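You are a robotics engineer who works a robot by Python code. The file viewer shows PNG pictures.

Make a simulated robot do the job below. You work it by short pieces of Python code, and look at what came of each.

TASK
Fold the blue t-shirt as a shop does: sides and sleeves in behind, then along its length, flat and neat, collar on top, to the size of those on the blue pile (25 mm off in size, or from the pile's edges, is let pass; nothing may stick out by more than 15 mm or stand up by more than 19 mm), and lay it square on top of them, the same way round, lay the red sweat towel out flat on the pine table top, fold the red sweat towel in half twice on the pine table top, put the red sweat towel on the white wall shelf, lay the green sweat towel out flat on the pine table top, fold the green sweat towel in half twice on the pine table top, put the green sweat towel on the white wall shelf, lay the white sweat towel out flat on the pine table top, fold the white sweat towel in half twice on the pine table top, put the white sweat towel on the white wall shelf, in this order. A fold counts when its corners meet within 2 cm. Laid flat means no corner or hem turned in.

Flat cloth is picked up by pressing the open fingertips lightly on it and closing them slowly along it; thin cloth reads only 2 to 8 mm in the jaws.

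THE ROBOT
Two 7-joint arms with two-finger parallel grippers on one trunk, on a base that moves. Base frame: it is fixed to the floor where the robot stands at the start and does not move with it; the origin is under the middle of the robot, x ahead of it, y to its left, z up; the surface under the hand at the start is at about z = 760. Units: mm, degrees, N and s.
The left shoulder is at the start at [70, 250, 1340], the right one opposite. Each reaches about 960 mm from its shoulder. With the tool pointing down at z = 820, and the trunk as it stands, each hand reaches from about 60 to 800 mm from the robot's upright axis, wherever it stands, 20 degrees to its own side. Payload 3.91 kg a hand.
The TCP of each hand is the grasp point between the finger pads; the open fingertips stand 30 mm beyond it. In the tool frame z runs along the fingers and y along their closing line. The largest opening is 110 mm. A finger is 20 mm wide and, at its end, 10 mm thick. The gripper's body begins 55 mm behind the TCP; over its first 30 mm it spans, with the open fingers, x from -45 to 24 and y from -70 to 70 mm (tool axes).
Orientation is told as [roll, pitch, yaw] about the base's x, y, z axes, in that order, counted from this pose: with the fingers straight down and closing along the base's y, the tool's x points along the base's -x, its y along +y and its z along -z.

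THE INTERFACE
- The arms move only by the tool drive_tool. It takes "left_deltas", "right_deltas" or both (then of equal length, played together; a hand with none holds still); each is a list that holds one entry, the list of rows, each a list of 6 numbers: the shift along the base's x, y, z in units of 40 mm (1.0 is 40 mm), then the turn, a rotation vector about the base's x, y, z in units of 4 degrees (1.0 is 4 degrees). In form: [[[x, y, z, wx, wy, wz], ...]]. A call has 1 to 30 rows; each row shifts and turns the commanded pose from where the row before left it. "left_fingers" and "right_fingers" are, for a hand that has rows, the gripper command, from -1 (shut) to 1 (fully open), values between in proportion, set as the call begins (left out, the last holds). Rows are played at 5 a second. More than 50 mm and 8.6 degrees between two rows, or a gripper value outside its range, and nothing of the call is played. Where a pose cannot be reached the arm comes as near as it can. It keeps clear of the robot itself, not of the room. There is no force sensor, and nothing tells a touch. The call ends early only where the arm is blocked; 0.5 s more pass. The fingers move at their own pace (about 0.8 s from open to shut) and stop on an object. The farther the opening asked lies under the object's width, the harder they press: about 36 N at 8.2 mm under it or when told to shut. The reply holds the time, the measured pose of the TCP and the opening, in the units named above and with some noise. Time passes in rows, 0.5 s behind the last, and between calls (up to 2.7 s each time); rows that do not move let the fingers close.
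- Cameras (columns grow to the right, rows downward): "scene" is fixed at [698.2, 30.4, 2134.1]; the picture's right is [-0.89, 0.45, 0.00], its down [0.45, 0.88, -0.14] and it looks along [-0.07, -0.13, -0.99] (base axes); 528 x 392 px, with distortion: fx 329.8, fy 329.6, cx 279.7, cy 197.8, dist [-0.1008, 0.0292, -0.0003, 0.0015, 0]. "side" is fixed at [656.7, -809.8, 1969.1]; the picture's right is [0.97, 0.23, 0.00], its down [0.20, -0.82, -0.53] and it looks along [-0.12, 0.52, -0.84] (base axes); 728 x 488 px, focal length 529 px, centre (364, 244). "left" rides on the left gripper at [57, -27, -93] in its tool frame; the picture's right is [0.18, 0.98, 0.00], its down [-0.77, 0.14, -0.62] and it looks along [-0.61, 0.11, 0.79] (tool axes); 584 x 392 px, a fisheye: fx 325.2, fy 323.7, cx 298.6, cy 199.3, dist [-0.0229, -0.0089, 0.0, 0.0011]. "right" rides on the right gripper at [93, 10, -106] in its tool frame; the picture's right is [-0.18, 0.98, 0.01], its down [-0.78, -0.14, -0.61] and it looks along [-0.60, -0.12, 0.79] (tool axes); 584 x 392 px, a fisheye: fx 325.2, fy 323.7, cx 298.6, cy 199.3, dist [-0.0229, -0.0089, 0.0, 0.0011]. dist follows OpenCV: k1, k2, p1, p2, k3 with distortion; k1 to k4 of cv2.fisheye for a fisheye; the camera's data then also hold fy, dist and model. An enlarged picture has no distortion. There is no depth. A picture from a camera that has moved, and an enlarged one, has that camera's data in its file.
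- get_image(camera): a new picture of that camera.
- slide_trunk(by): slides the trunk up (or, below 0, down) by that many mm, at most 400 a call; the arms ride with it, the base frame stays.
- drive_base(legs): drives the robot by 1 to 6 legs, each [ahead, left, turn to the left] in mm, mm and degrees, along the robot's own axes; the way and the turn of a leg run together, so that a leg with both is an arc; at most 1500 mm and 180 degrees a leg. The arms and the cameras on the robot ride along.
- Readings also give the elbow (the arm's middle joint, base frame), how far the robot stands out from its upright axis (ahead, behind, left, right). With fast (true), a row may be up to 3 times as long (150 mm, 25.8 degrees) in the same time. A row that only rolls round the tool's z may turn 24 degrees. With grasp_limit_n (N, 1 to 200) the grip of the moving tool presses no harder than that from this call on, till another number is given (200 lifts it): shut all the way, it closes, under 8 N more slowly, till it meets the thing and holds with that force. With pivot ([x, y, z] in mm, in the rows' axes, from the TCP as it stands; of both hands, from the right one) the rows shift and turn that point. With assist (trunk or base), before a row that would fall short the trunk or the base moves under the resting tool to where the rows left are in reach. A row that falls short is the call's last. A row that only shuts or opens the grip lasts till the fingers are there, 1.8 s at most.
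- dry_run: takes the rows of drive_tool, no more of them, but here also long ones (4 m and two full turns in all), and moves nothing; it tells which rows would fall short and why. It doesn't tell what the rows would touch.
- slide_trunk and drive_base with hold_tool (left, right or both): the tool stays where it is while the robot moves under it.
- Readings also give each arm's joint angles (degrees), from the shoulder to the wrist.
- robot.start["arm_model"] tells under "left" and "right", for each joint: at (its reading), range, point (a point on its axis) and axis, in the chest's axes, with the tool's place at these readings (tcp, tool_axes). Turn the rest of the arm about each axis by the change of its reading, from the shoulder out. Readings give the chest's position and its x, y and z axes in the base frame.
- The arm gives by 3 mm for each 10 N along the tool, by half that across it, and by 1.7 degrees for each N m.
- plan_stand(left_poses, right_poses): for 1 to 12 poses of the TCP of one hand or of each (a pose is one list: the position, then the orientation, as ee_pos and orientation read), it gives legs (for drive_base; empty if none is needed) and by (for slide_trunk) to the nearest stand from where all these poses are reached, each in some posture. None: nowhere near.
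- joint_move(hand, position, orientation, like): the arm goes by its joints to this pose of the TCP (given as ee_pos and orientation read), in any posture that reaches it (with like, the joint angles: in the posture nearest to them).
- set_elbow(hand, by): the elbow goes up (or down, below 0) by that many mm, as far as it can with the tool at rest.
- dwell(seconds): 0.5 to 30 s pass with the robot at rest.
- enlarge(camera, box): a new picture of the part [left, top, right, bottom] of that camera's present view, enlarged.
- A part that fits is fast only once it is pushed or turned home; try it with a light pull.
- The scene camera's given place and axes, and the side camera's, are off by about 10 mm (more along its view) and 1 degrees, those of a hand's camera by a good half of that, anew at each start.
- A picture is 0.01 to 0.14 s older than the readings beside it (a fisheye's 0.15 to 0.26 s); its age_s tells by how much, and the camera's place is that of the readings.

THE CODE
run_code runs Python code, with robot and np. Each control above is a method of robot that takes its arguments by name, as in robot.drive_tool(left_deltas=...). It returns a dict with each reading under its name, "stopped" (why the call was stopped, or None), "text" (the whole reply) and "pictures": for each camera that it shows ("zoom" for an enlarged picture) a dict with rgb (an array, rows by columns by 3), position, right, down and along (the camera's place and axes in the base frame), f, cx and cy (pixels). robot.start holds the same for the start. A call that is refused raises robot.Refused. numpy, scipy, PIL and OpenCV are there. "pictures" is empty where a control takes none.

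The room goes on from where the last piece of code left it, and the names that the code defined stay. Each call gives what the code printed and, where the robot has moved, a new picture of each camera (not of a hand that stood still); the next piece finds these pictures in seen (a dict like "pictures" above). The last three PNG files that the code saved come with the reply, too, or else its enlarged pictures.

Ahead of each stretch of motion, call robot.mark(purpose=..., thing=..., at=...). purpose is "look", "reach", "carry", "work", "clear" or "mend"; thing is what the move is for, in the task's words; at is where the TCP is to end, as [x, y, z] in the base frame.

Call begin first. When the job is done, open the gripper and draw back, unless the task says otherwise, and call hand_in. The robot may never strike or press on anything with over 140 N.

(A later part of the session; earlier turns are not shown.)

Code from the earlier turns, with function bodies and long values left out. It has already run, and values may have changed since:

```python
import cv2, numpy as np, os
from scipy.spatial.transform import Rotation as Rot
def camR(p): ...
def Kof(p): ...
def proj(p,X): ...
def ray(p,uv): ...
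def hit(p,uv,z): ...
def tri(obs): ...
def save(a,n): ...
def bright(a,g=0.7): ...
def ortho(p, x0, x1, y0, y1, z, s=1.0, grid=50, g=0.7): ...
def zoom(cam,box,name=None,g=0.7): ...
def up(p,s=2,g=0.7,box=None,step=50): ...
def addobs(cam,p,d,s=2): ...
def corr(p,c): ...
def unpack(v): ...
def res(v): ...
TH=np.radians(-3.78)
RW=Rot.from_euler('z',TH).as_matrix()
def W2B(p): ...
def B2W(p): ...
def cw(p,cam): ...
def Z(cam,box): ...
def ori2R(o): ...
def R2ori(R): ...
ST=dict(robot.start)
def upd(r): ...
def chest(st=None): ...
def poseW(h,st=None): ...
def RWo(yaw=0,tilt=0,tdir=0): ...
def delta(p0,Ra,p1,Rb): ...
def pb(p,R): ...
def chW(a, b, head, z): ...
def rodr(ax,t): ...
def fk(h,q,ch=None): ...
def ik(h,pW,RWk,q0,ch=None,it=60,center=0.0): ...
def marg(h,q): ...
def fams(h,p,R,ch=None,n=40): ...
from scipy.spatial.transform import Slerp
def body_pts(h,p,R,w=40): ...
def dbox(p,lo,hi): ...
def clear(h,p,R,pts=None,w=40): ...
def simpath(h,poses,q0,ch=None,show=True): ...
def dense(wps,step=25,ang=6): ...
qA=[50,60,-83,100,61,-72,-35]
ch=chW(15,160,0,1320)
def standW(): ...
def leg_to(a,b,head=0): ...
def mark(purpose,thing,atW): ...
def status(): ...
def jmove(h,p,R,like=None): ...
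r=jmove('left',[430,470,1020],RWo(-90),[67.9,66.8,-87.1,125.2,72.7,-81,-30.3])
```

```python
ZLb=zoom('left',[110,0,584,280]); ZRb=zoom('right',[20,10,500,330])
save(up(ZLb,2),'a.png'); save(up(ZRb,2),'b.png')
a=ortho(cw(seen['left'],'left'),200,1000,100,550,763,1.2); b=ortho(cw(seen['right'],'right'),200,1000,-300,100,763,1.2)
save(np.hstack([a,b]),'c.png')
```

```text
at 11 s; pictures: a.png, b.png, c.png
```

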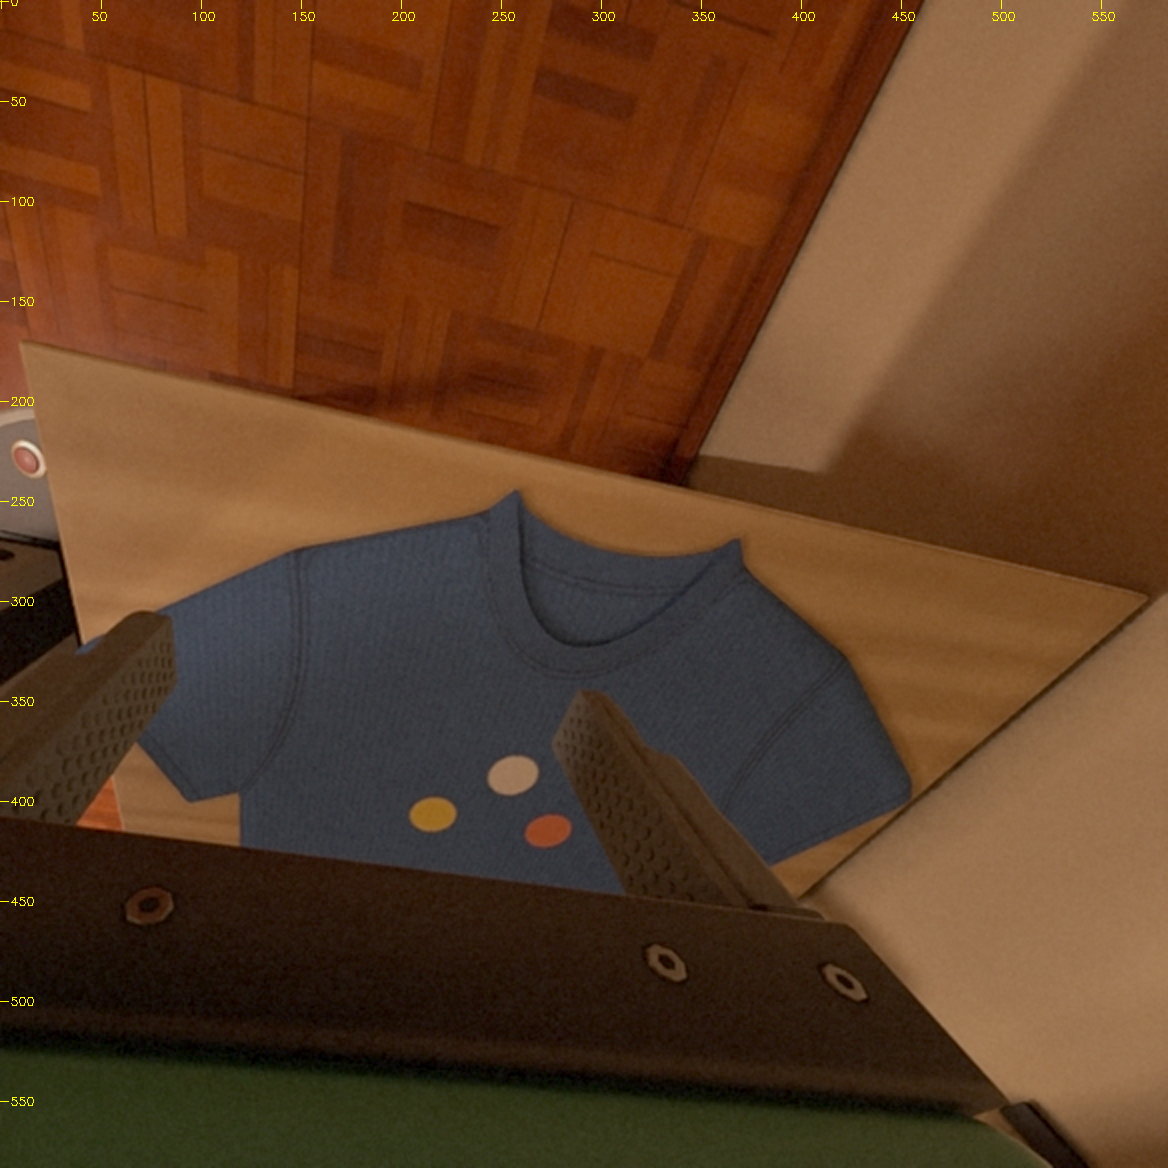

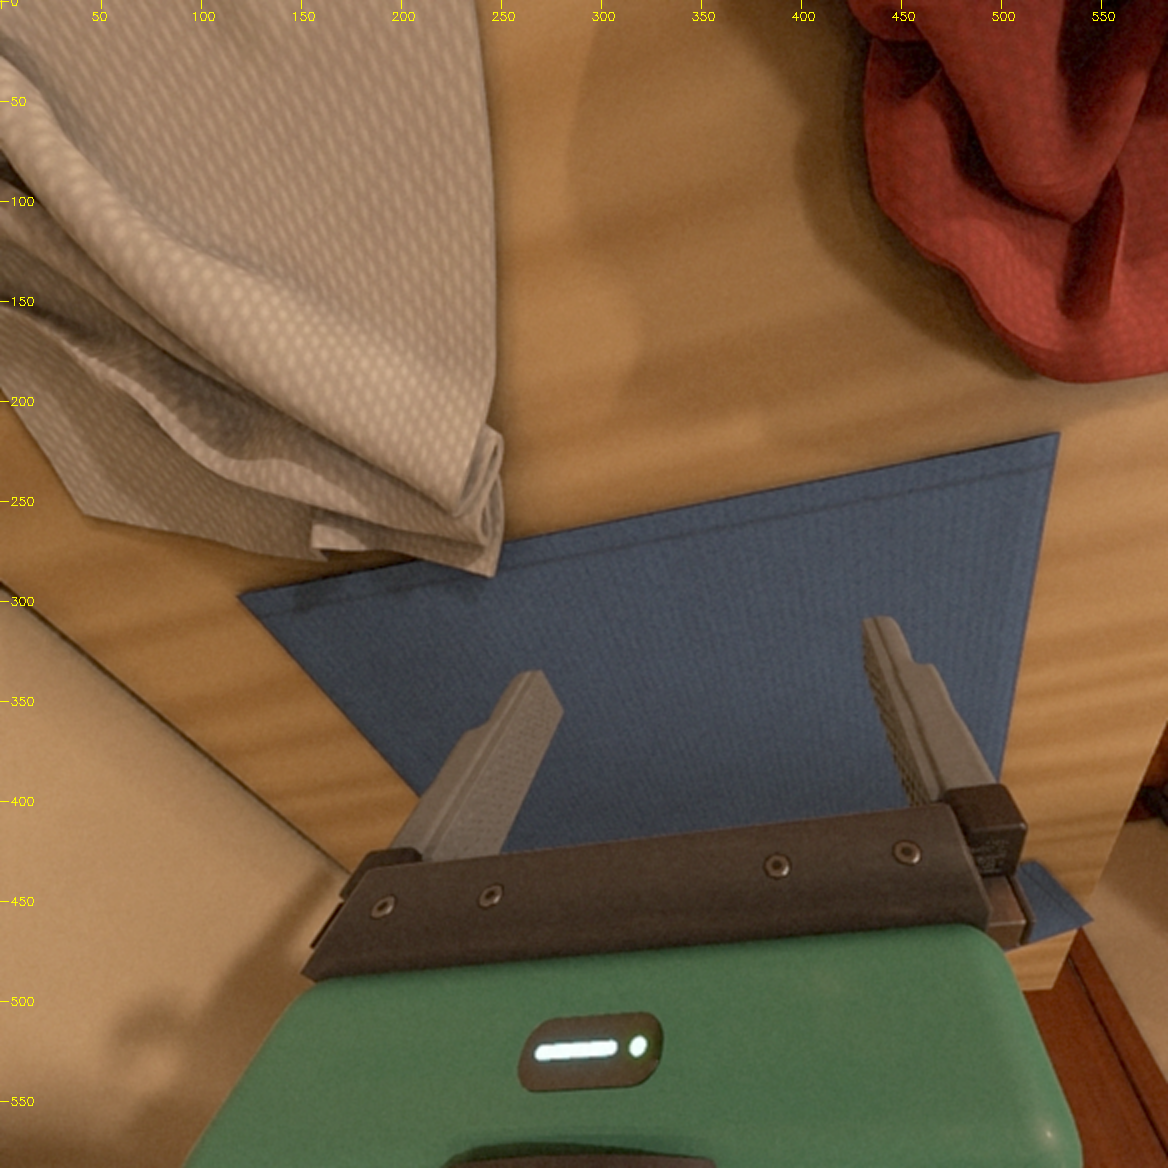

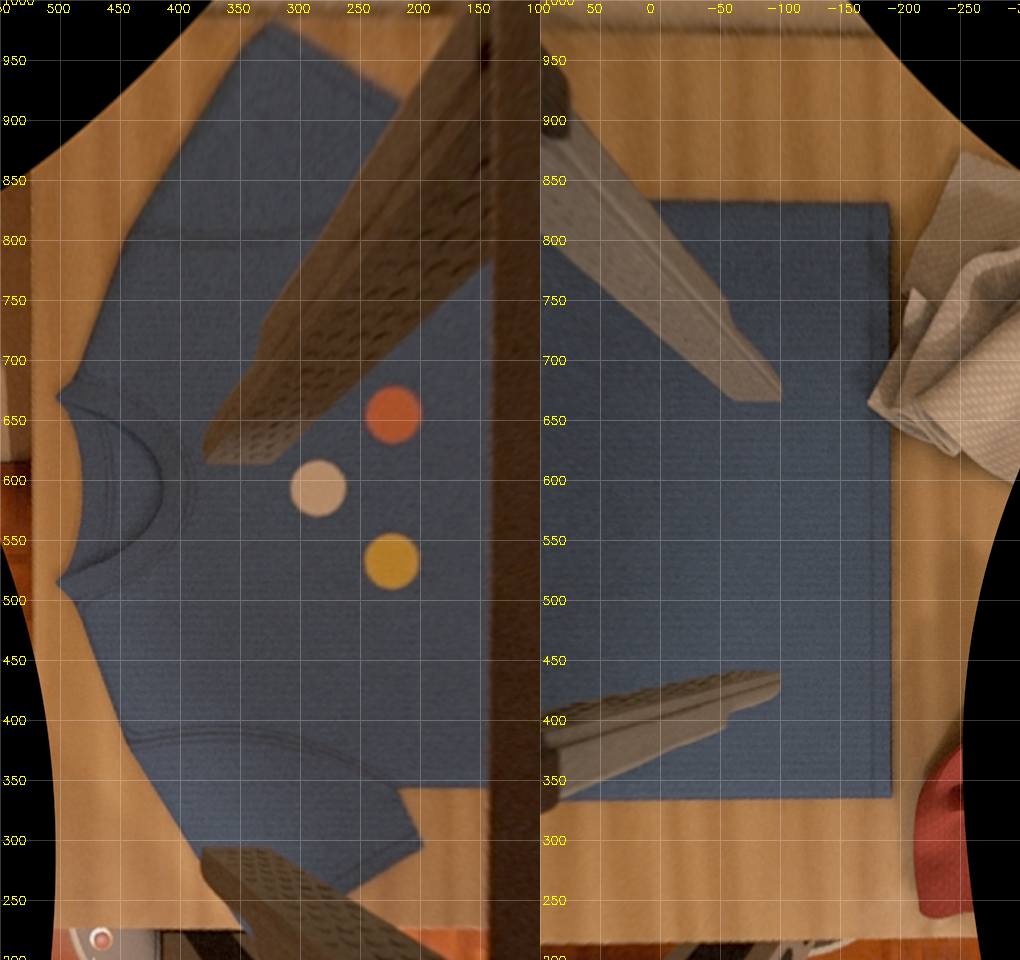

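```python
from scipy.interpolate import PchipInterpolator
CMD={'left':(np.array([430,470,1020.]),RWo(-90)),'right':(np.array([520,-176,930.]),RWo(90))}
def resync(*hs):
    for h in hs or('left','right'): CMD[h]=poseW(h)
def plan(W,v=200,w=36,ease=True):
    """W: hand -> list of (pos,R) waypoints (same count). gives hand -> poses per row"""
    P={h:[CMD[h]]+[(np.array(p,float),R) for p,R in W[h]] for h in W}
    n=len(next(iter(P.values())))
    vs=np.broadcast_to(v,n-1); T=[0]
    for i in range(n-1):
        d=max(max(np.linalg.norm(P[h][i+1][0]-P[h][i][0])/vs[i],np.degrees(Rot.from_matrix(P[h][i+1][1]@P[h][i][1].T).magnitude())/w) for h in P)
        T.append(T[-1]+max(d,0.02))
    T=np.array(T); N=max(1,int(np.ceil(T[-1]/0.2-1e-6)))
    lim=(148,25.5) if max(vs)>245 else (49.5,8.5)
    while True:
        wt=np.ones(N)
        if ease and N>=3: wt=np.r_[0.5,np.ones(N-1),0.5]
        ts=np.cumsum(wt)/wt.sum()*T[-1]; ts[-1]=T[-1]; out={};ok=True
        for h in P:
            X=np.array([p for p,_ in P[h]])
            pos=PchipInterpolator(T,X)(ts) if n>2 else X[0]+np.outer(ts/T[-1],X[1]-X[0])
            Rs=Slerp(T,Rot.from_matrix([R for _,R in P[h]]))(ts).as_matrix()
            out[h]=list(zip(pos,Rs)); prev=CMD[h]
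            for o in out[h]:
                if np.linalg.norm(o[0]-prev[0])>lim[0] or np.degrees(Rot.from_matrix(o[1]@prev[1].T).magnitude())>lim[1]: ok=False
                prev=o
        if ok: return out
        N+=1
def rows_of(h,poses,start=None):
    prev=start or CMD[h];R=[]
    for o in poses: R.append([float(x) for x in delta(prev[0],prev[1],o[0],o[1])]);prev=o
    return R
def fcmd(w): return float(np.clip(-1+2*w/110,-1,1))
def check(pl):
    for h in pl: simpath(h,pl[h],ST[h+'_joint angles'])
    N=len(next(iter(pl.values()))); k=int(np.ceil(N/30)); idx=sorted(set(list(range(k-1,N,k))[:29]+[N-1]))
    r=robot.dry_run(**{h+'_deltas':[rows_of(h,[pl[h][i] for i in idx])] for h in pl}); print('rows',N,'dry:',r['text'])
def play(pl,fl=None,fr=None,quiet=False,**kw):
    N=len(next(iter(pl.values())));k=int(np.ceil(N/30));sz=int(np.ceil(N/k))
    for i in range(0,N,sz):
        a={h+'_deltas':[rows_of(h,pl[h][i:i+sz])] for h in pl}
        if any(np.linalg.norm(r[:3])>1.249 or np.linalg.norm(r[3:])>2.149 for x in a.values() for r in x[0]): a['fast']=True
        if i==0:
            if fl is not None:a['left_fingers']=fcmd(fl)
            if fr is not None:a['right_fingers']=fcmd(fr)
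        r=upd(robot.drive_tool(**a,**kw))
        for h in pl: CMD[h]=pl[h][min(i+sz,N)-1]
        if r['stopped']:
            print('STOPPED',r['stopped']);print(r['text']); resync(*pl.keys()); raise RuntimeError('stopped')
    if not quiet:
        for h in pl:
            p,R=poseW(h);print(h,p,'dev',p-CMD[h][0],'%.1fdeg'%np.degrees(Rot.from_matrix(R@CMD[h][1].T).magnitude()),'w',ST[h+'_grip_width'],'q',np.round(ST[h+'_joint angles']),'elb',np.round(B2W(ST[h+'_elbow'])))
        print('t',ST['time_s'],'chest z',ST['chest position'][2])
    return r
def go(L=None,R=None,fl=None,fr=None,v=200,w=36,dry=False,ease=True,**kw):
    W={}
    if L:W['left']=L
    if R:W['right']=R
    pl=plan(W,v,w,ease)
    if dry: check(pl); return pl
    return play(pl,fl,fr,**kw)
def grip(fl=None,fr=None,n=1,**kw):
    pl={h:[CMD[h]]*n for h,f in(('left',fl),('right',fr)) if f is not None}
    return play(pl,fl,fr,**kw)
pl=go(L=[([660,456,870],RWo(-90)),([729,453,808],RWo(-90))],R=[([680,-160,850],RWo(90)),([721,-174,808],RWo(90))],dry=True)
```

```text
left err 0 margin 22 clear shelf/wall/table [116.6 193.   68. ] q end [ 60.2  19.4 -81.2  34.6  74.6 -66.3 -73.6] elbow [ 400.7  529.2 1151.7]
right err 0 margin 34 clear shelf/wall/table [ 14.2 201.   68. ] q end [ 59.1  23.6 -78.8  35.6  74.6 -66.2 -77.6] elbow [ 388.3 -227.2 1152.2]
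rows 11 dry: every row is in reach
at 11 s; pictures: scene, side
```

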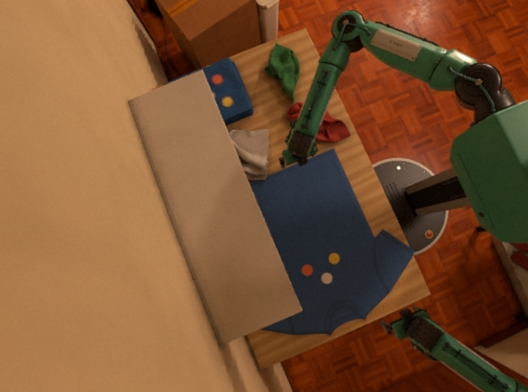

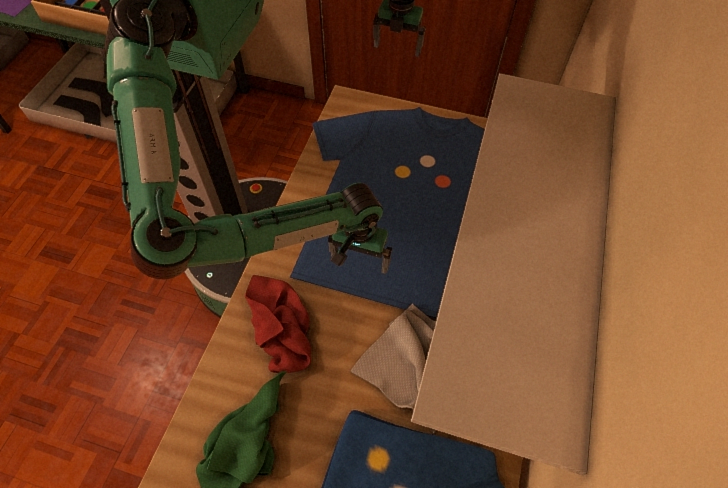

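```python
mark('reach','blue t-shirt',[721,-174,790])
r=go(L=[([630,456,860],RWo(-90)),([729,453,806],RWo(-90))],R=[([630,-160,835],RWo(90)),([721,-174,806],RWo(90))],fl=50,fr=50)
```

```text
left [729.2 453.  806.5] dev [ 0.2 -0.   0.5] 0.3deg w 49.7 q [ 61.  21. -83.  38.  76. -66. -72.] elb [ 399.  537. 1155.]
right [ 721.4 -172.9  805.7] dev [ 0.4  1.1 -0.3] 0.2deg w 50.2 q [ 59.  25. -80.  38.  74. -66. -76.] elb [ 385. -236. 1152.]
t 14.4 chest z 1339.0
at 14 s; pictures: scene, right, left, side
```

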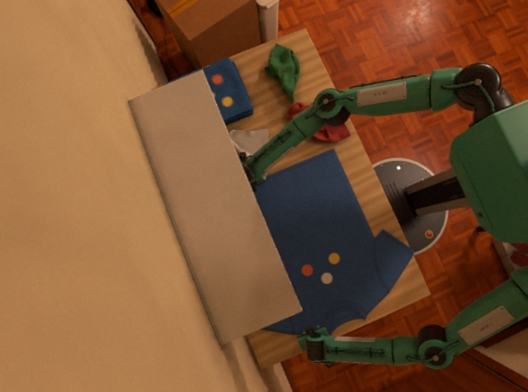

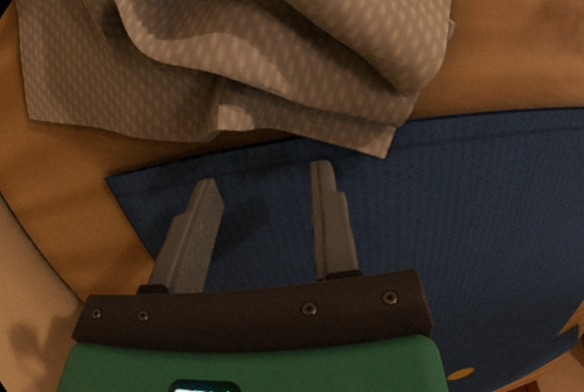

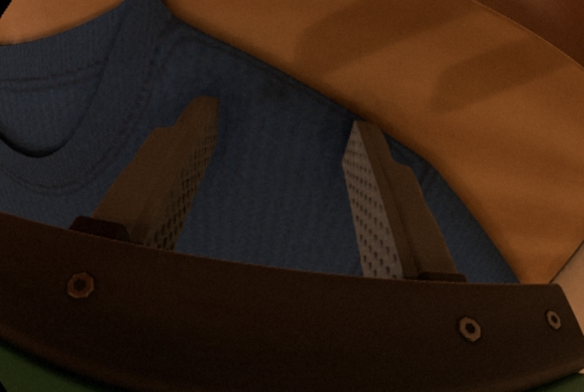

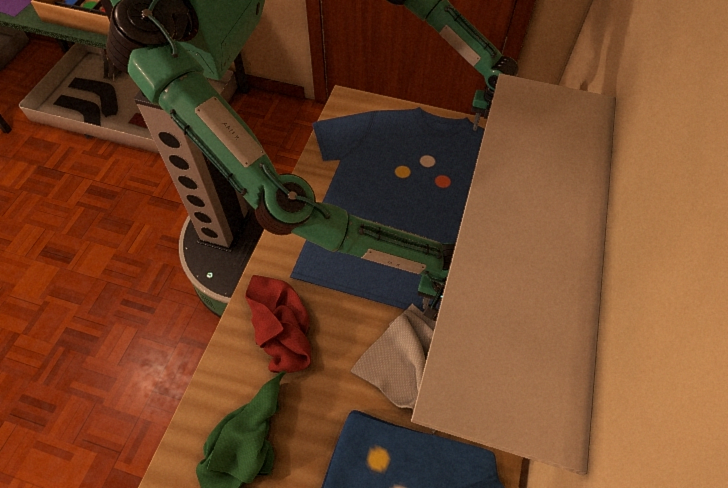

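```python
S_pre=dict(seen)
r=go(L=[([729,453,790],RWo(-90))],R=[([721,-176,790],RWo(90))],v=40)
zl=Z('left',[140,40,440,240]);zr=Z('right',[140,100,400,300])
save(np.hstack([bright(zl['rgb'],.55),bright(zr['rgb'],.6)]),'a.png')
```

```text
left [730.3 452.4 795.6] dev [ 1.3 -0.6  5.6] 0.1deg w 49.7 q [ 60.  19. -83.  33.  76. -65. -75.] elb [ 400.  523. 1149.]
right [ 720.9 -175.5  789.9] dev [-0.1  0.5 -0.1] 0.2deg w 50.2 q [ 58.  22. -79.  33.  75. -65. -79.] elb [ 388. -221. 1145.]
t 15.7 chest z 1339.2
at 16 s; pictures: scene, right, left, side, a.png
```

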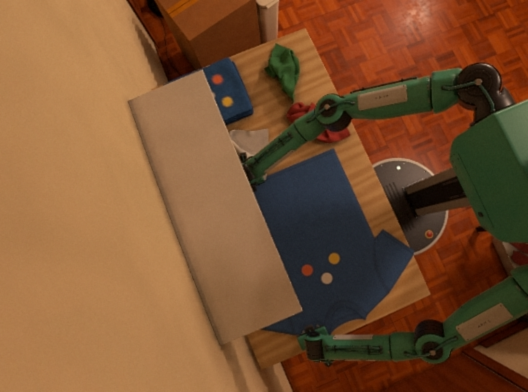

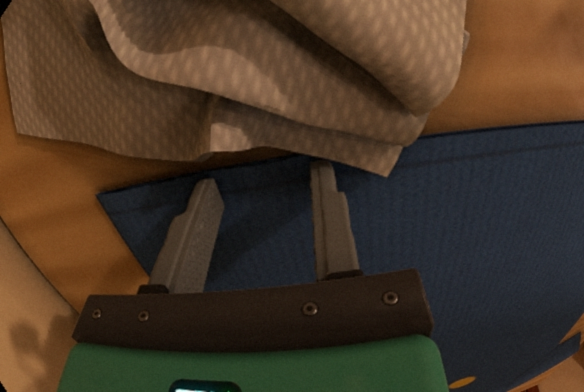

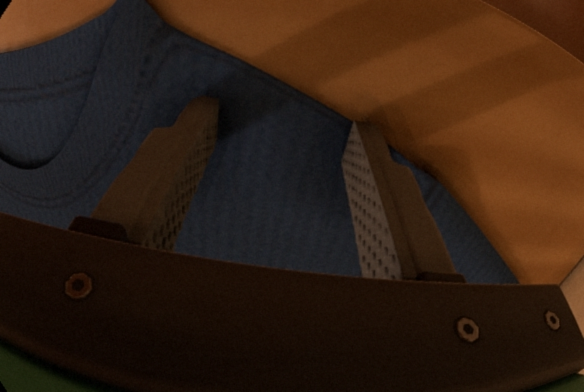

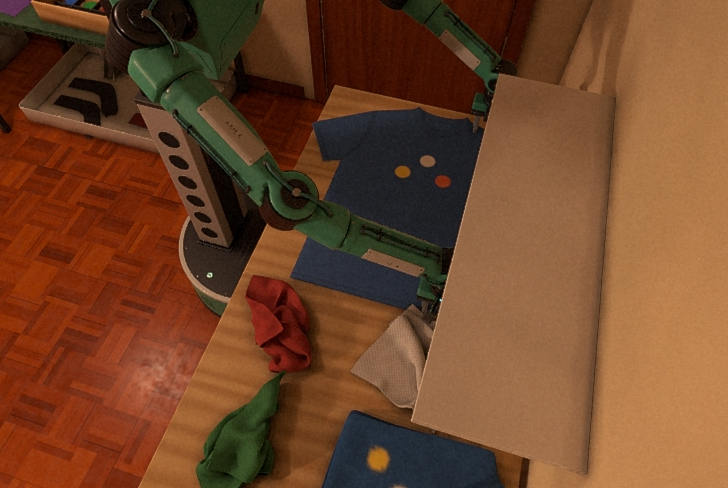

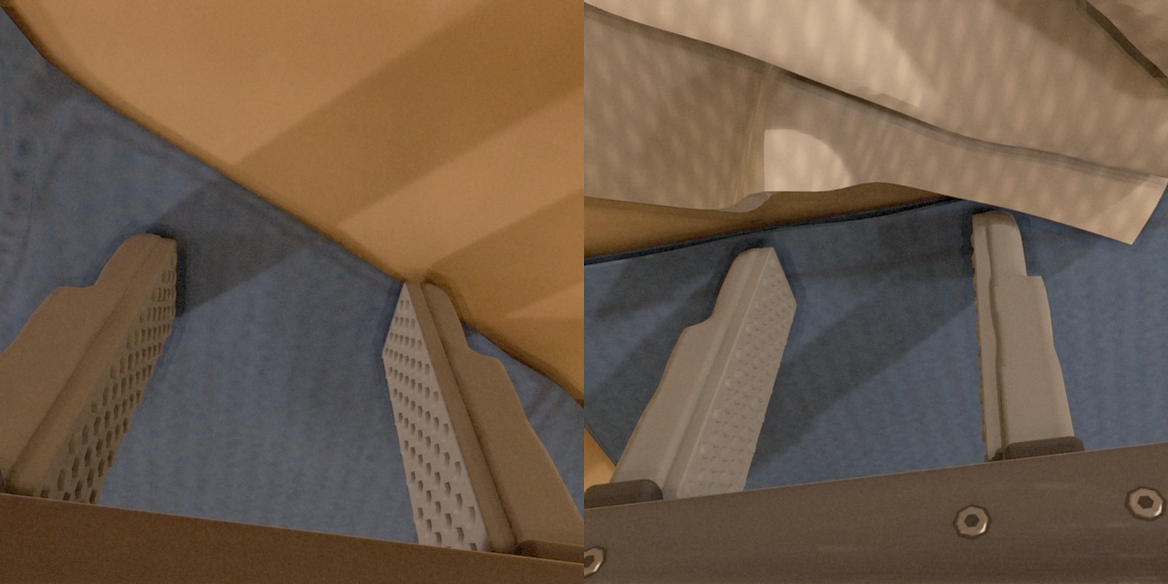

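```python
r=go(L=[([729,453,793],RWo(-90))],R=[([721,-176,786.5],RWo(90))],v=40)
```

```text
left [730.1 452.3 795.9] dev [ 1.1 -0.7  2.9] 0.2deg w 49.7 q [ 60.  19. -82.  33.  76. -65. -74.] elb [ 400.  524. 1149.]
right [ 721.4 -175.4  788.4] dev [0.4 0.6 1.9] 0.2deg w 50.2 q [ 58.  22. -79.  32.  75. -65. -79.] elb [ 388. -219. 1144.]
t 16.3 chest z 1339.1
at 16 s; pictures: scene, side
```

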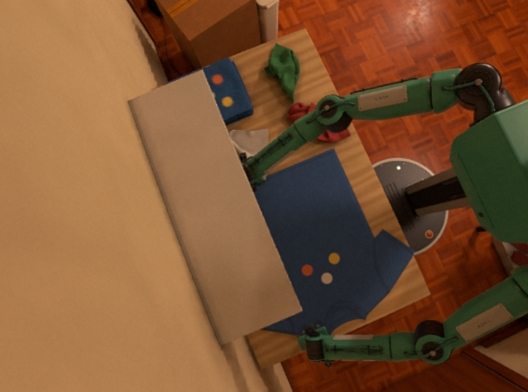

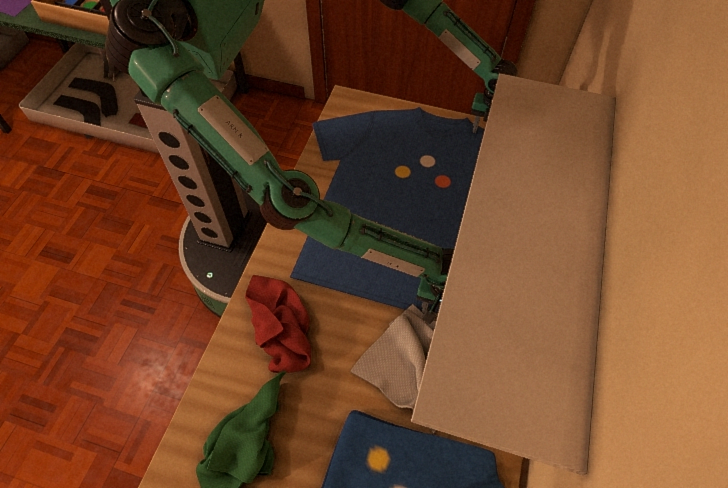

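```python
mark('work','blue t-shirt',[721,-176,788])
r=grip(0,0,n=5,grasp_limit_n=30)
def hands(name='a.png',g=.55):
    zl=Z('left',[140,30,440,250]);zr=Z('right',[150,90,390,290])
    save(np.hstack([bright(zl['rgb'],g),bright(zr['rgb'],g)]),name); return zl,zr
zl,zr=hands()
```

```text
left [729.8 452.1 796. ] dev [ 0.8 -0.9  3. ] 0.3deg w 3.4 q [ 60.  19. -83.  34.  76. -65. -74.] elb [ 399.  527. 1149.]
right [ 722.3 -174.7  788.4] dev [1.3 1.3 1.9] 0.2deg w 4.0 q [ 58.  22. -79.  32.  75. -65. -79.] elb [ 389. -218. 1144.]
t 18.9 chest z 1339.0
at 19 s; pictures: scene, right, left, side, a.png
```

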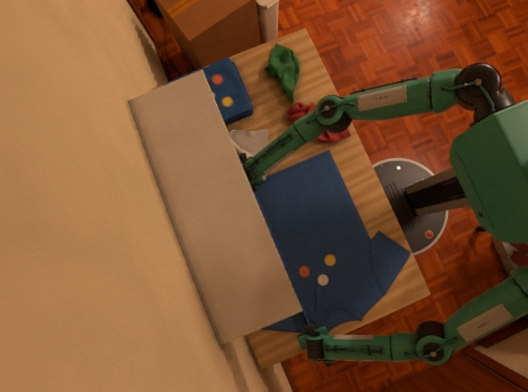

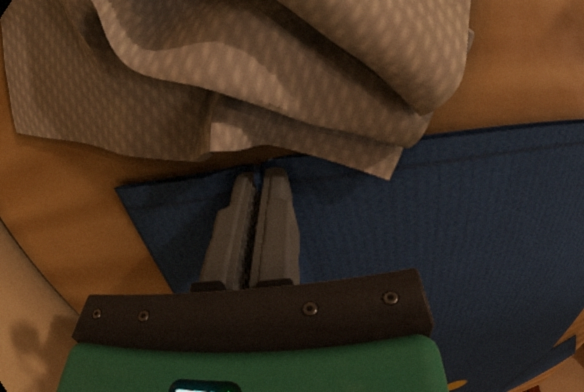

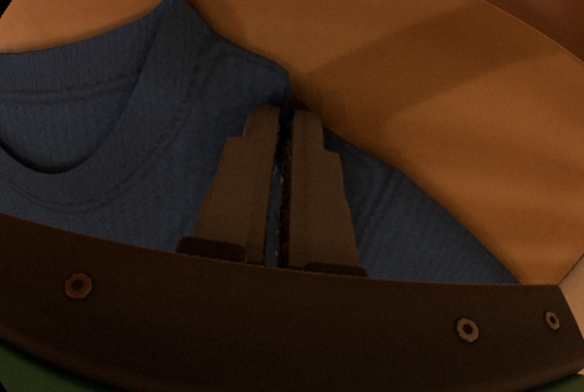

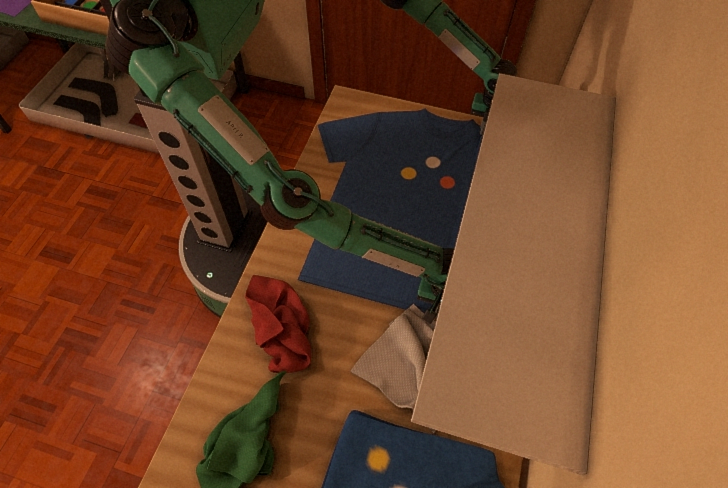

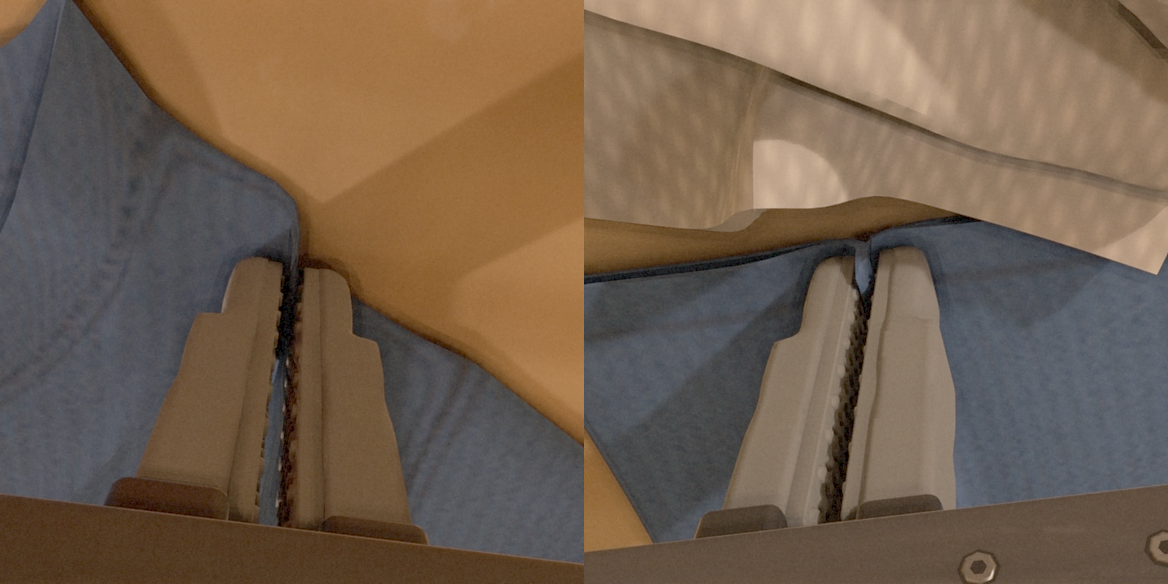

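```python
mark('work','blue t-shirt',[640,470,900])
r=go(L=[([715,456,812],RWo(-90,3,180)),([635,466,900],RWo(-90,20,180))],R=[([707,-175,805],RWo(90,3,180)),([630,-168,893],RWo(90,20,180))],v=130)
zl,zr=hands()
```

```text
left [634.7 465.1 900.8] dev [-0.3 -0.9  0.8] 0.2deg w 3.3 q [ 60.  49. -87.  92.  53. -58. -38.] elb [ 308.  702. 1205.]
right [ 629.7 -168.6  892.9] dev [-0.3 -0.6 -0.1] 0.3deg w 3.9 q [ 56.  51. -81.  91.  53. -58. -42.] elb [ 286. -387. 1194.]
t 21.5 chest z 1339.9
at 22 s; pictures: scene, right, left, side, a.png
```

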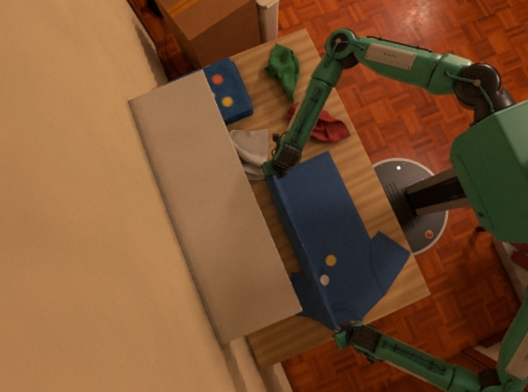

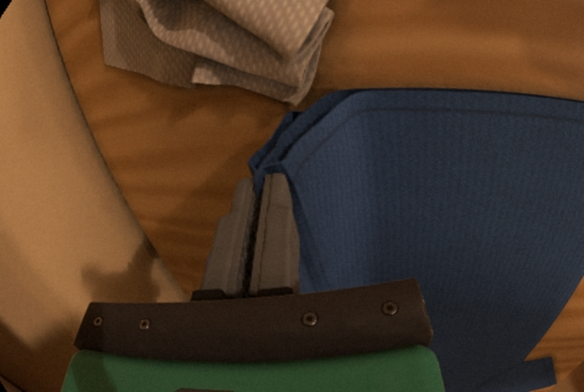

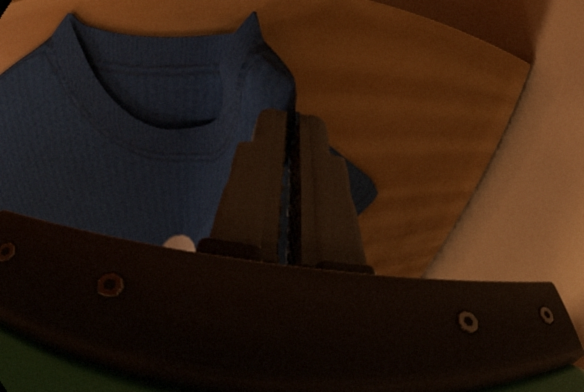

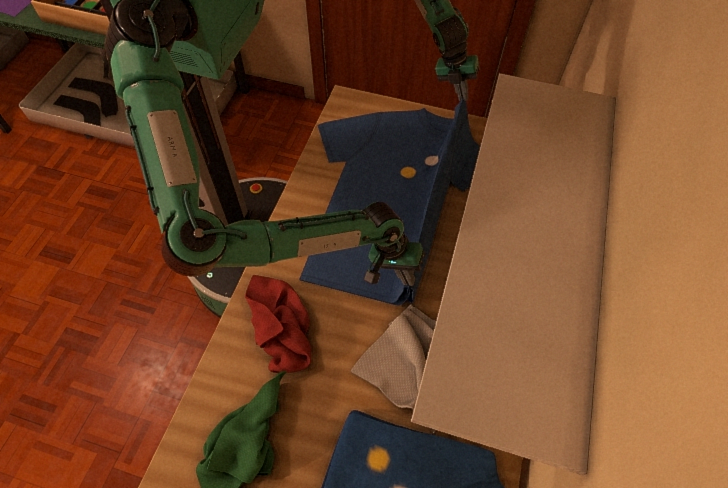

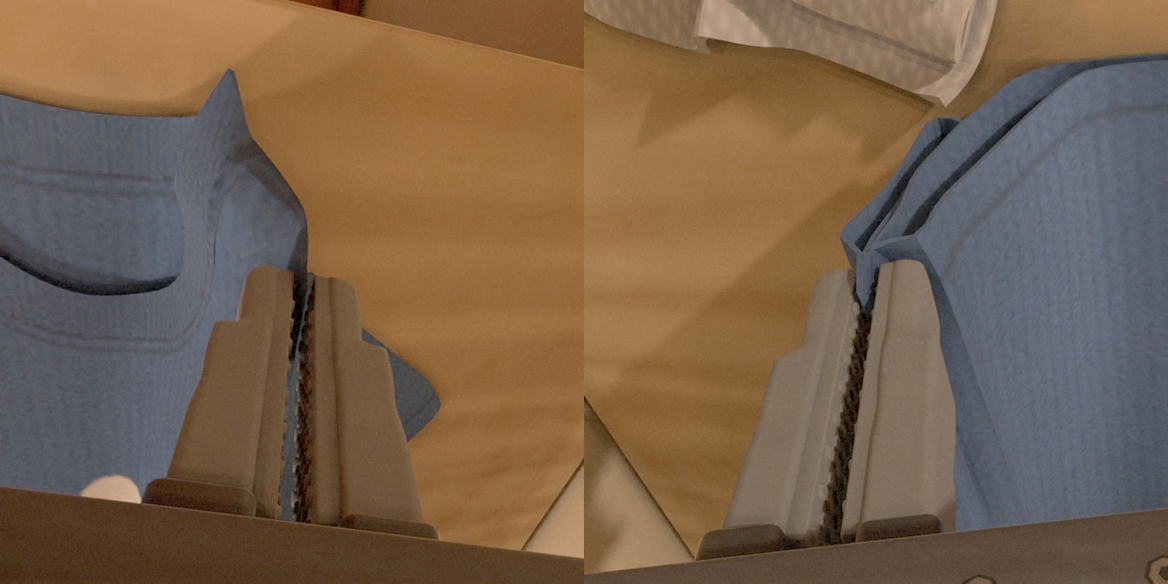

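```python
Lw=[([615,474,1100],RWo(-90,38,180)),([615,479,1298],RWo(-90,52,180))]
Rw=[([610,-160,1093],RWo(90,38,180)),([610,-156,1291],RWo(90,52,180))]
pl=go(L=Lw,R=Rw,v=200,dry=True)
```

```text
left err 0 margin 22 clear shelf/wall/table [145.  315.4 164.3] q end [ 82.3  64.7 -68.2 121.8  51.7 -74.9 -32.5] elbow [ 254.4  768.8 1321.4]
right err 0 margin 21 clear shelf/wall/table [ 69.8 320.4 157.3] q end [ 78.7  65.8 -65.3 122.6  51.1 -74.3 -33.3] elbow [ 244.5 -442.2 1314. ]
rows 11 dry: every row is in reach
at 22 s; pictures: scene, side
```

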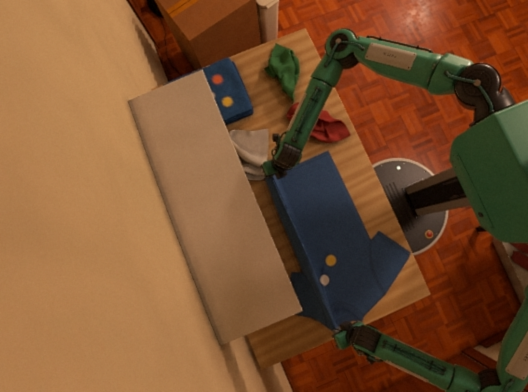

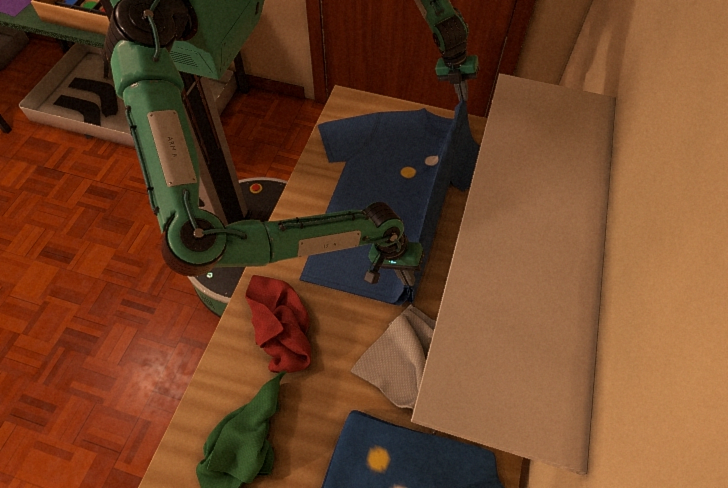

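```python
mark('work','blue t-shirt',[615,479,1298])
r=play(pl)
zl,zr=hands()
zs=Z('side',[250,0,600,330]); save(up(zs,1),'b.png')
```

```text
left [ 615.6  478.5 1298.4] dev [ 0.6 -0.5  0.4] 0.3deg w 3.3 q [ 84.  65. -70. 122.  52. -74. -32.] elb [ 250.  769. 1328.]
right [ 610.2 -155.9 1291.2] dev [0.2 0.1 0.2] 0.5deg w 3.8 q [ 79.  66. -65. 123.  51. -75. -34.] elb [ 245. -444. 1314.]
t 24.5 chest z 1340.6
at 25 s; pictures: scene, right, left, side, a.png, b.png
```

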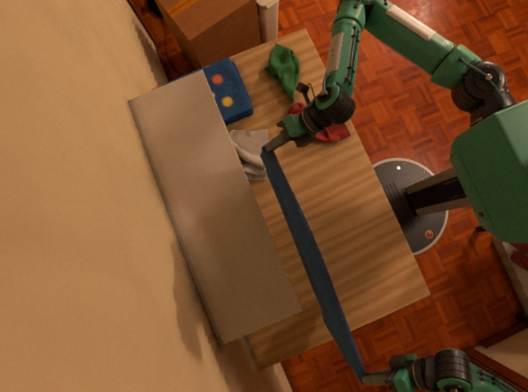

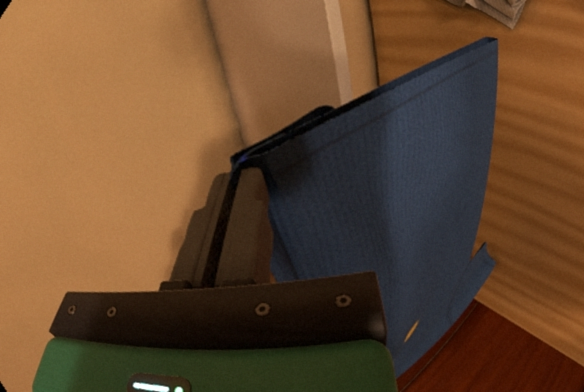

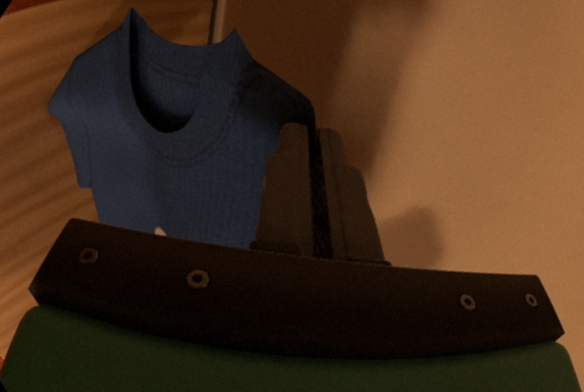

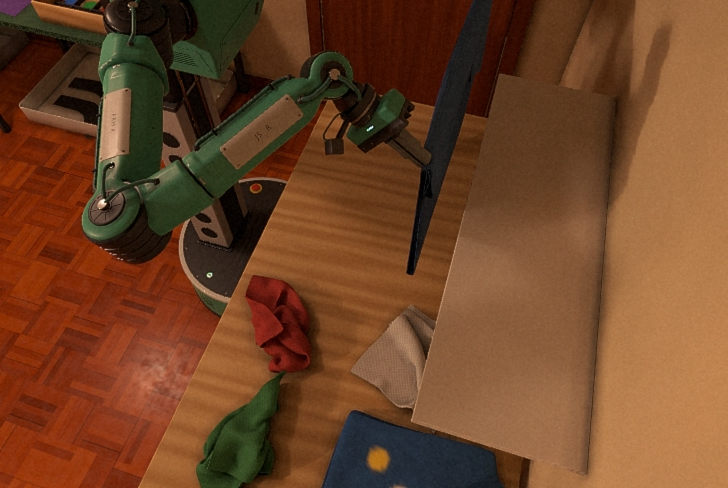

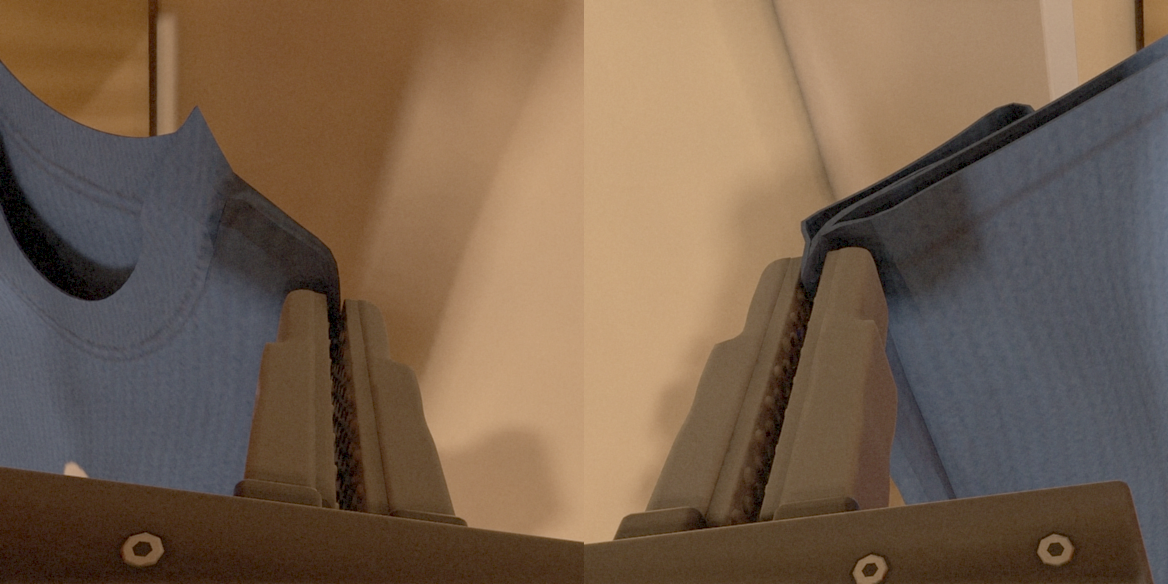

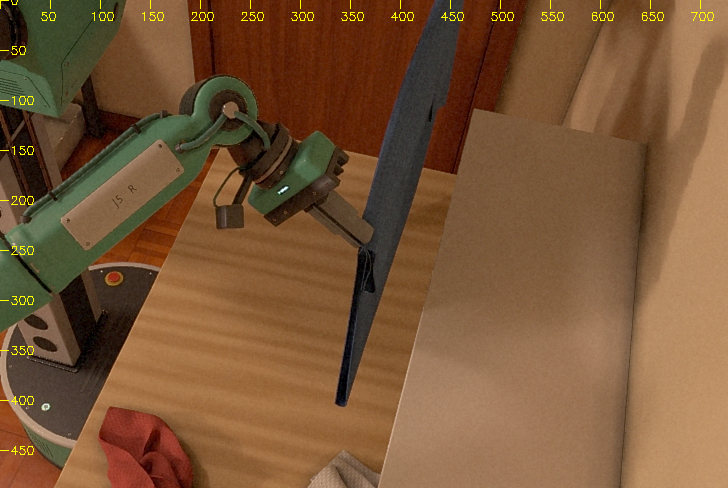

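```python
a=Z('left',[20,60,130,210]);b=Z('right',[440,210,530,300])
save(np.hstack([up(a,1,.55),up(b,1,.55)]),'a.png')
print(tri([(cw(seen['left'],'left'),(47,108)),(cw(seen['right'],'right'),(495,262))]))
print(tri([(cw(seen['left'],'left'),(78,186)),(cw(seen['right'],'right'),(486,243))]))
print(tri([(cw(seen['side'],'side'),(411,274)),(cw(seen['right'],'right'),(493,39))]))
```

```text
(array([607.3, 342.4, 781.4]), [array([-4.6,  1.2]), array([-3.2, -1.4])])
(array([622.3, 218.4, 862.9]), [array([-4.1,  1.1]), array([-3.5, -1.3])])
(array([ 644.3, -168.2,  892.6]), [array([-0.3,  0.2]), array([-0.4,  0.4])])
at 26 s; pictures: a.png
```

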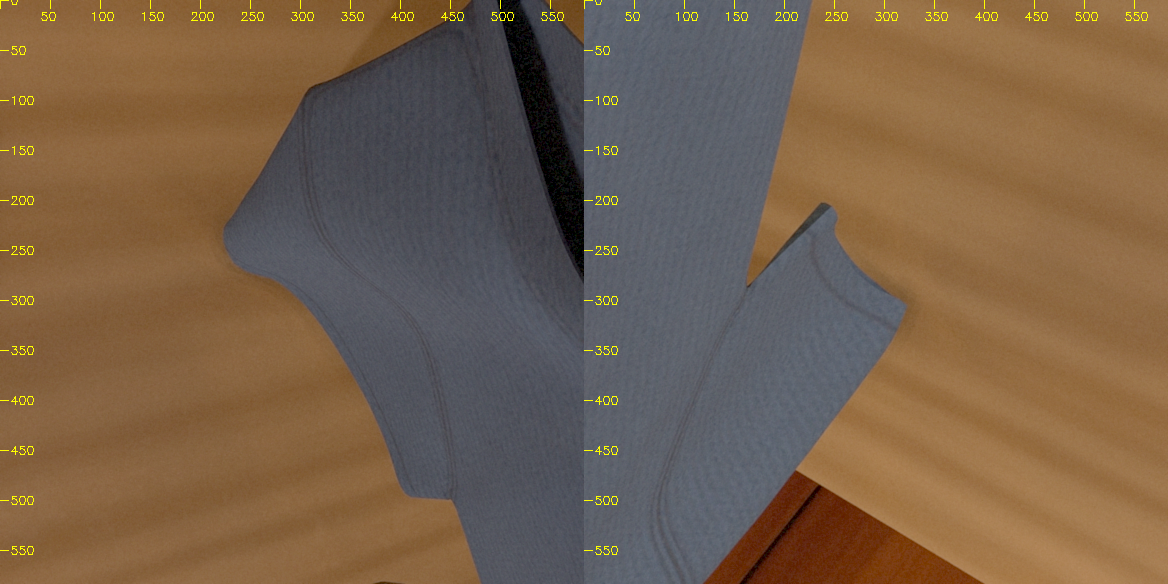

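```python
def chain(path,L=510,n=26,damp=0.5,mu=0.5,mass=None,z0=762,x_init=None,Tend=1.0,shelf=True,bend=0.002):
    # path: fingertip (a,z) per 0.2 s
    dl=L/n;dt=0.002;path=np.array(path,float)
    x=np.c_[np.full(n+1,path[0,0]),path[0,1]-dl*np.arange(n+1)] if x_init is None else x_init.copy()
    x[:,1]=np.maximum(x[:,1],z0);v=np.zeros_like(x)
    m=np.ones(n+1) if mass is None else mass; w=1/m; w[0]=0
    ts=np.arange(len(path))*0.2;h=path[0].copy();rec=[]
    for k in range(int((ts[-1]+Tend)/dt)):
        t=k*dt;aim=np.array([np.interp(t,ts,path[:,0]),np.interp(t,ts,path[:,1])]);h+=(aim-h)*dt/0.08
        v[:,1]-=9810*dt; v*=1-dt*(damp+0.0015*np.abs(v[:,:1])); p=x+v*dt;p[0]=h
        for it in range(12):
            for s in(0,1):
                i=np.arange(s,n,2);d=p[i+1]-p[i];l=np.linalg.norm(d,axis=1,keepdims=True);c=d*(1-dl/l)/(w[i]+w[i+1])[:,None]
                p[i]+=c*w[i,None];p[i+1]-=c*w[i+1,None]
        c=bend*((p[:-2]+p[2:])/2-p[1:-1]);p[1:-1]+=c;p[:-2]-=c/2;p[2:]-=c/2;p[0]=h
        pen=np.maximum(z0-p[:,1],0);p[:,1]+=pen;dx=p[:,0]-x[:,0];p[:,0]-=np.sign(dx)*np.minimum(np.abs(dx),mu*pen)
        if shelf:
            s=(p[:,1]>1085)&(p[:,1]<1125)&(p[:,0]>715);p[s,0]=715
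        v=(p-x)/dt;x=p
        if k%100==0:rec.append(x.copy())
    return rec
mass=np.r_[np.ones(20),[.35,.3,.27,.2,.15,.1,.05]];mass[:6]*=2
cands={'slow':[(636,1275),(650,1295),(675,1305),(698,1305),(705,1300),(705,1290),(700,1270),(675,1235),(640,1200),(605,1165),(570,1130),(535,1095),(500,1060)],
'swing':[(636,1275),(645,1300),(680,1305),(700,1275),(680,1235),(645,1200),(610,1165),(575,1130),(540,1095),(505,1060)],
'swing2':[(636,1275),(636,1305),(665,1308),(705,1295),(700,1248),(668,1212),(635,1177),(600,1142),(565,1107),(530,1072)],
'swing3':[(636,1275),(636,1305),(665,1308),(705,1300),(705,1265),(680,1222),(645,1187),(610,1152),(575,1117),(540,1082)]}
for k,pth in cands.items():
    for d in(0.3,2.5):
        rec=chain(pth,damp=d,mass=mass,Tend=0.6);print(k,d,[int(r[-1,0]) for r in rec],'end',rec[-1][[19,23,26]].round().tolist())
```

```text
slow 0.3 [636, 635, 635, 651, 726, 766, 736, 690, 691, 691, 691, 692, 695, 695, 695] end [[598.0, 762.0], [676.0, 762.0], [696.0, 762.0]]
slow 2.5 [636, 635, 635, 645, 693, 733, 737, 720, 718, 717, 711, 711, 711, 711, 711] end [[613.0, 762.0], [653.0, 762.0], [711.0, 762.0]]
swing 0.3 [636, 635, 635, 644, 688, 733, 687, 632, 624, 624, 624, 624] end [[566.0, 762.0], [644.0, 762.0], [625.0, 762.0]]
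swing 2.5 [636, 635, 635, 640, 670, 685, 673, 642, 634, 634, 634, 634] end [[615.0, 762.0], [693.0, 762.0], [635.0, 762.0]]
swing2 0.3 [636, 636, 636, 635, 660, 734, 732, 662, 639, 639, 639, 639] end [[581.0, 762.0], [659.0, 762.0], [640.0, 762.0]]
swing2 2.5 [636, 636, 636, 635, 647, 682, 683, 661, 646, 647, 647, 647] end [[627.0, 762.0], [706.0, 762.0], [647.0, 762.0]]
swing3 0.3 [636, 636, 636, 635, 662, 754, 763, 716, 678, 678, 679, 679] end [[581.0, 762.0], [659.0, 762.0], [679.0, 762.0]]
swing3 2.5 [636, 636, 636, 635, 649, 696, 703, 674, 649, 648, 648, 648] end [[629.0, 762.0], [707.0, 762.0], [648.0, 762.0]]
at 26 s; pictures: none, as the robot has not moved
```

```python
def tip(p,R): return (np.array(p,float)-30*R[:,2],R)   # fingertip position -> TCP pose
OFF={'left':np.array([3,0,4.]),'right':np.array([-2,0,-3.])}
def both(a,z,t,bl=479,br=-156):
    return tip(np.array([a,bl,z])+OFF['left'],RWo(-90,t,180)),tip(np.array([a,br,z])+OFF['right'],RWo(90,t,180))
def seq(L,**k):
    x=[both(*l,**k) for l in L]; return dict(L=[a for a,b in x],R=[b for a,b in x])
mark('work','blue t-shirt',[680,479,1315])
r=go(**seq([(655,1297,52),(705,1297,50)]),v=70)
a=Z('left',[10,40,160,230]);b=Z('right',[420,190,540,310])
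save(np.hstack([up(a,1,.55),up(b,1,.55)]),'a.png')
```

```text
left [ 684.8  479.3 1320.3] dev [-0.2  0.3  0. ] 0.3deg w 3.3 q [ 88.  58. -71. 108.  56. -74. -40.] elb [ 295.  742. 1337.]
right [ 680.5 -155.9 1313.3] dev [0.4 0.1 0. ] 0.3deg w 3.8 q [ 83.  58. -66. 109.  55. -75. -40.] elb [ 293. -416. 1320.]
t 27.8 chest z 1339.5
at 28 s; pictures: scene, right, left, side, a.png
```

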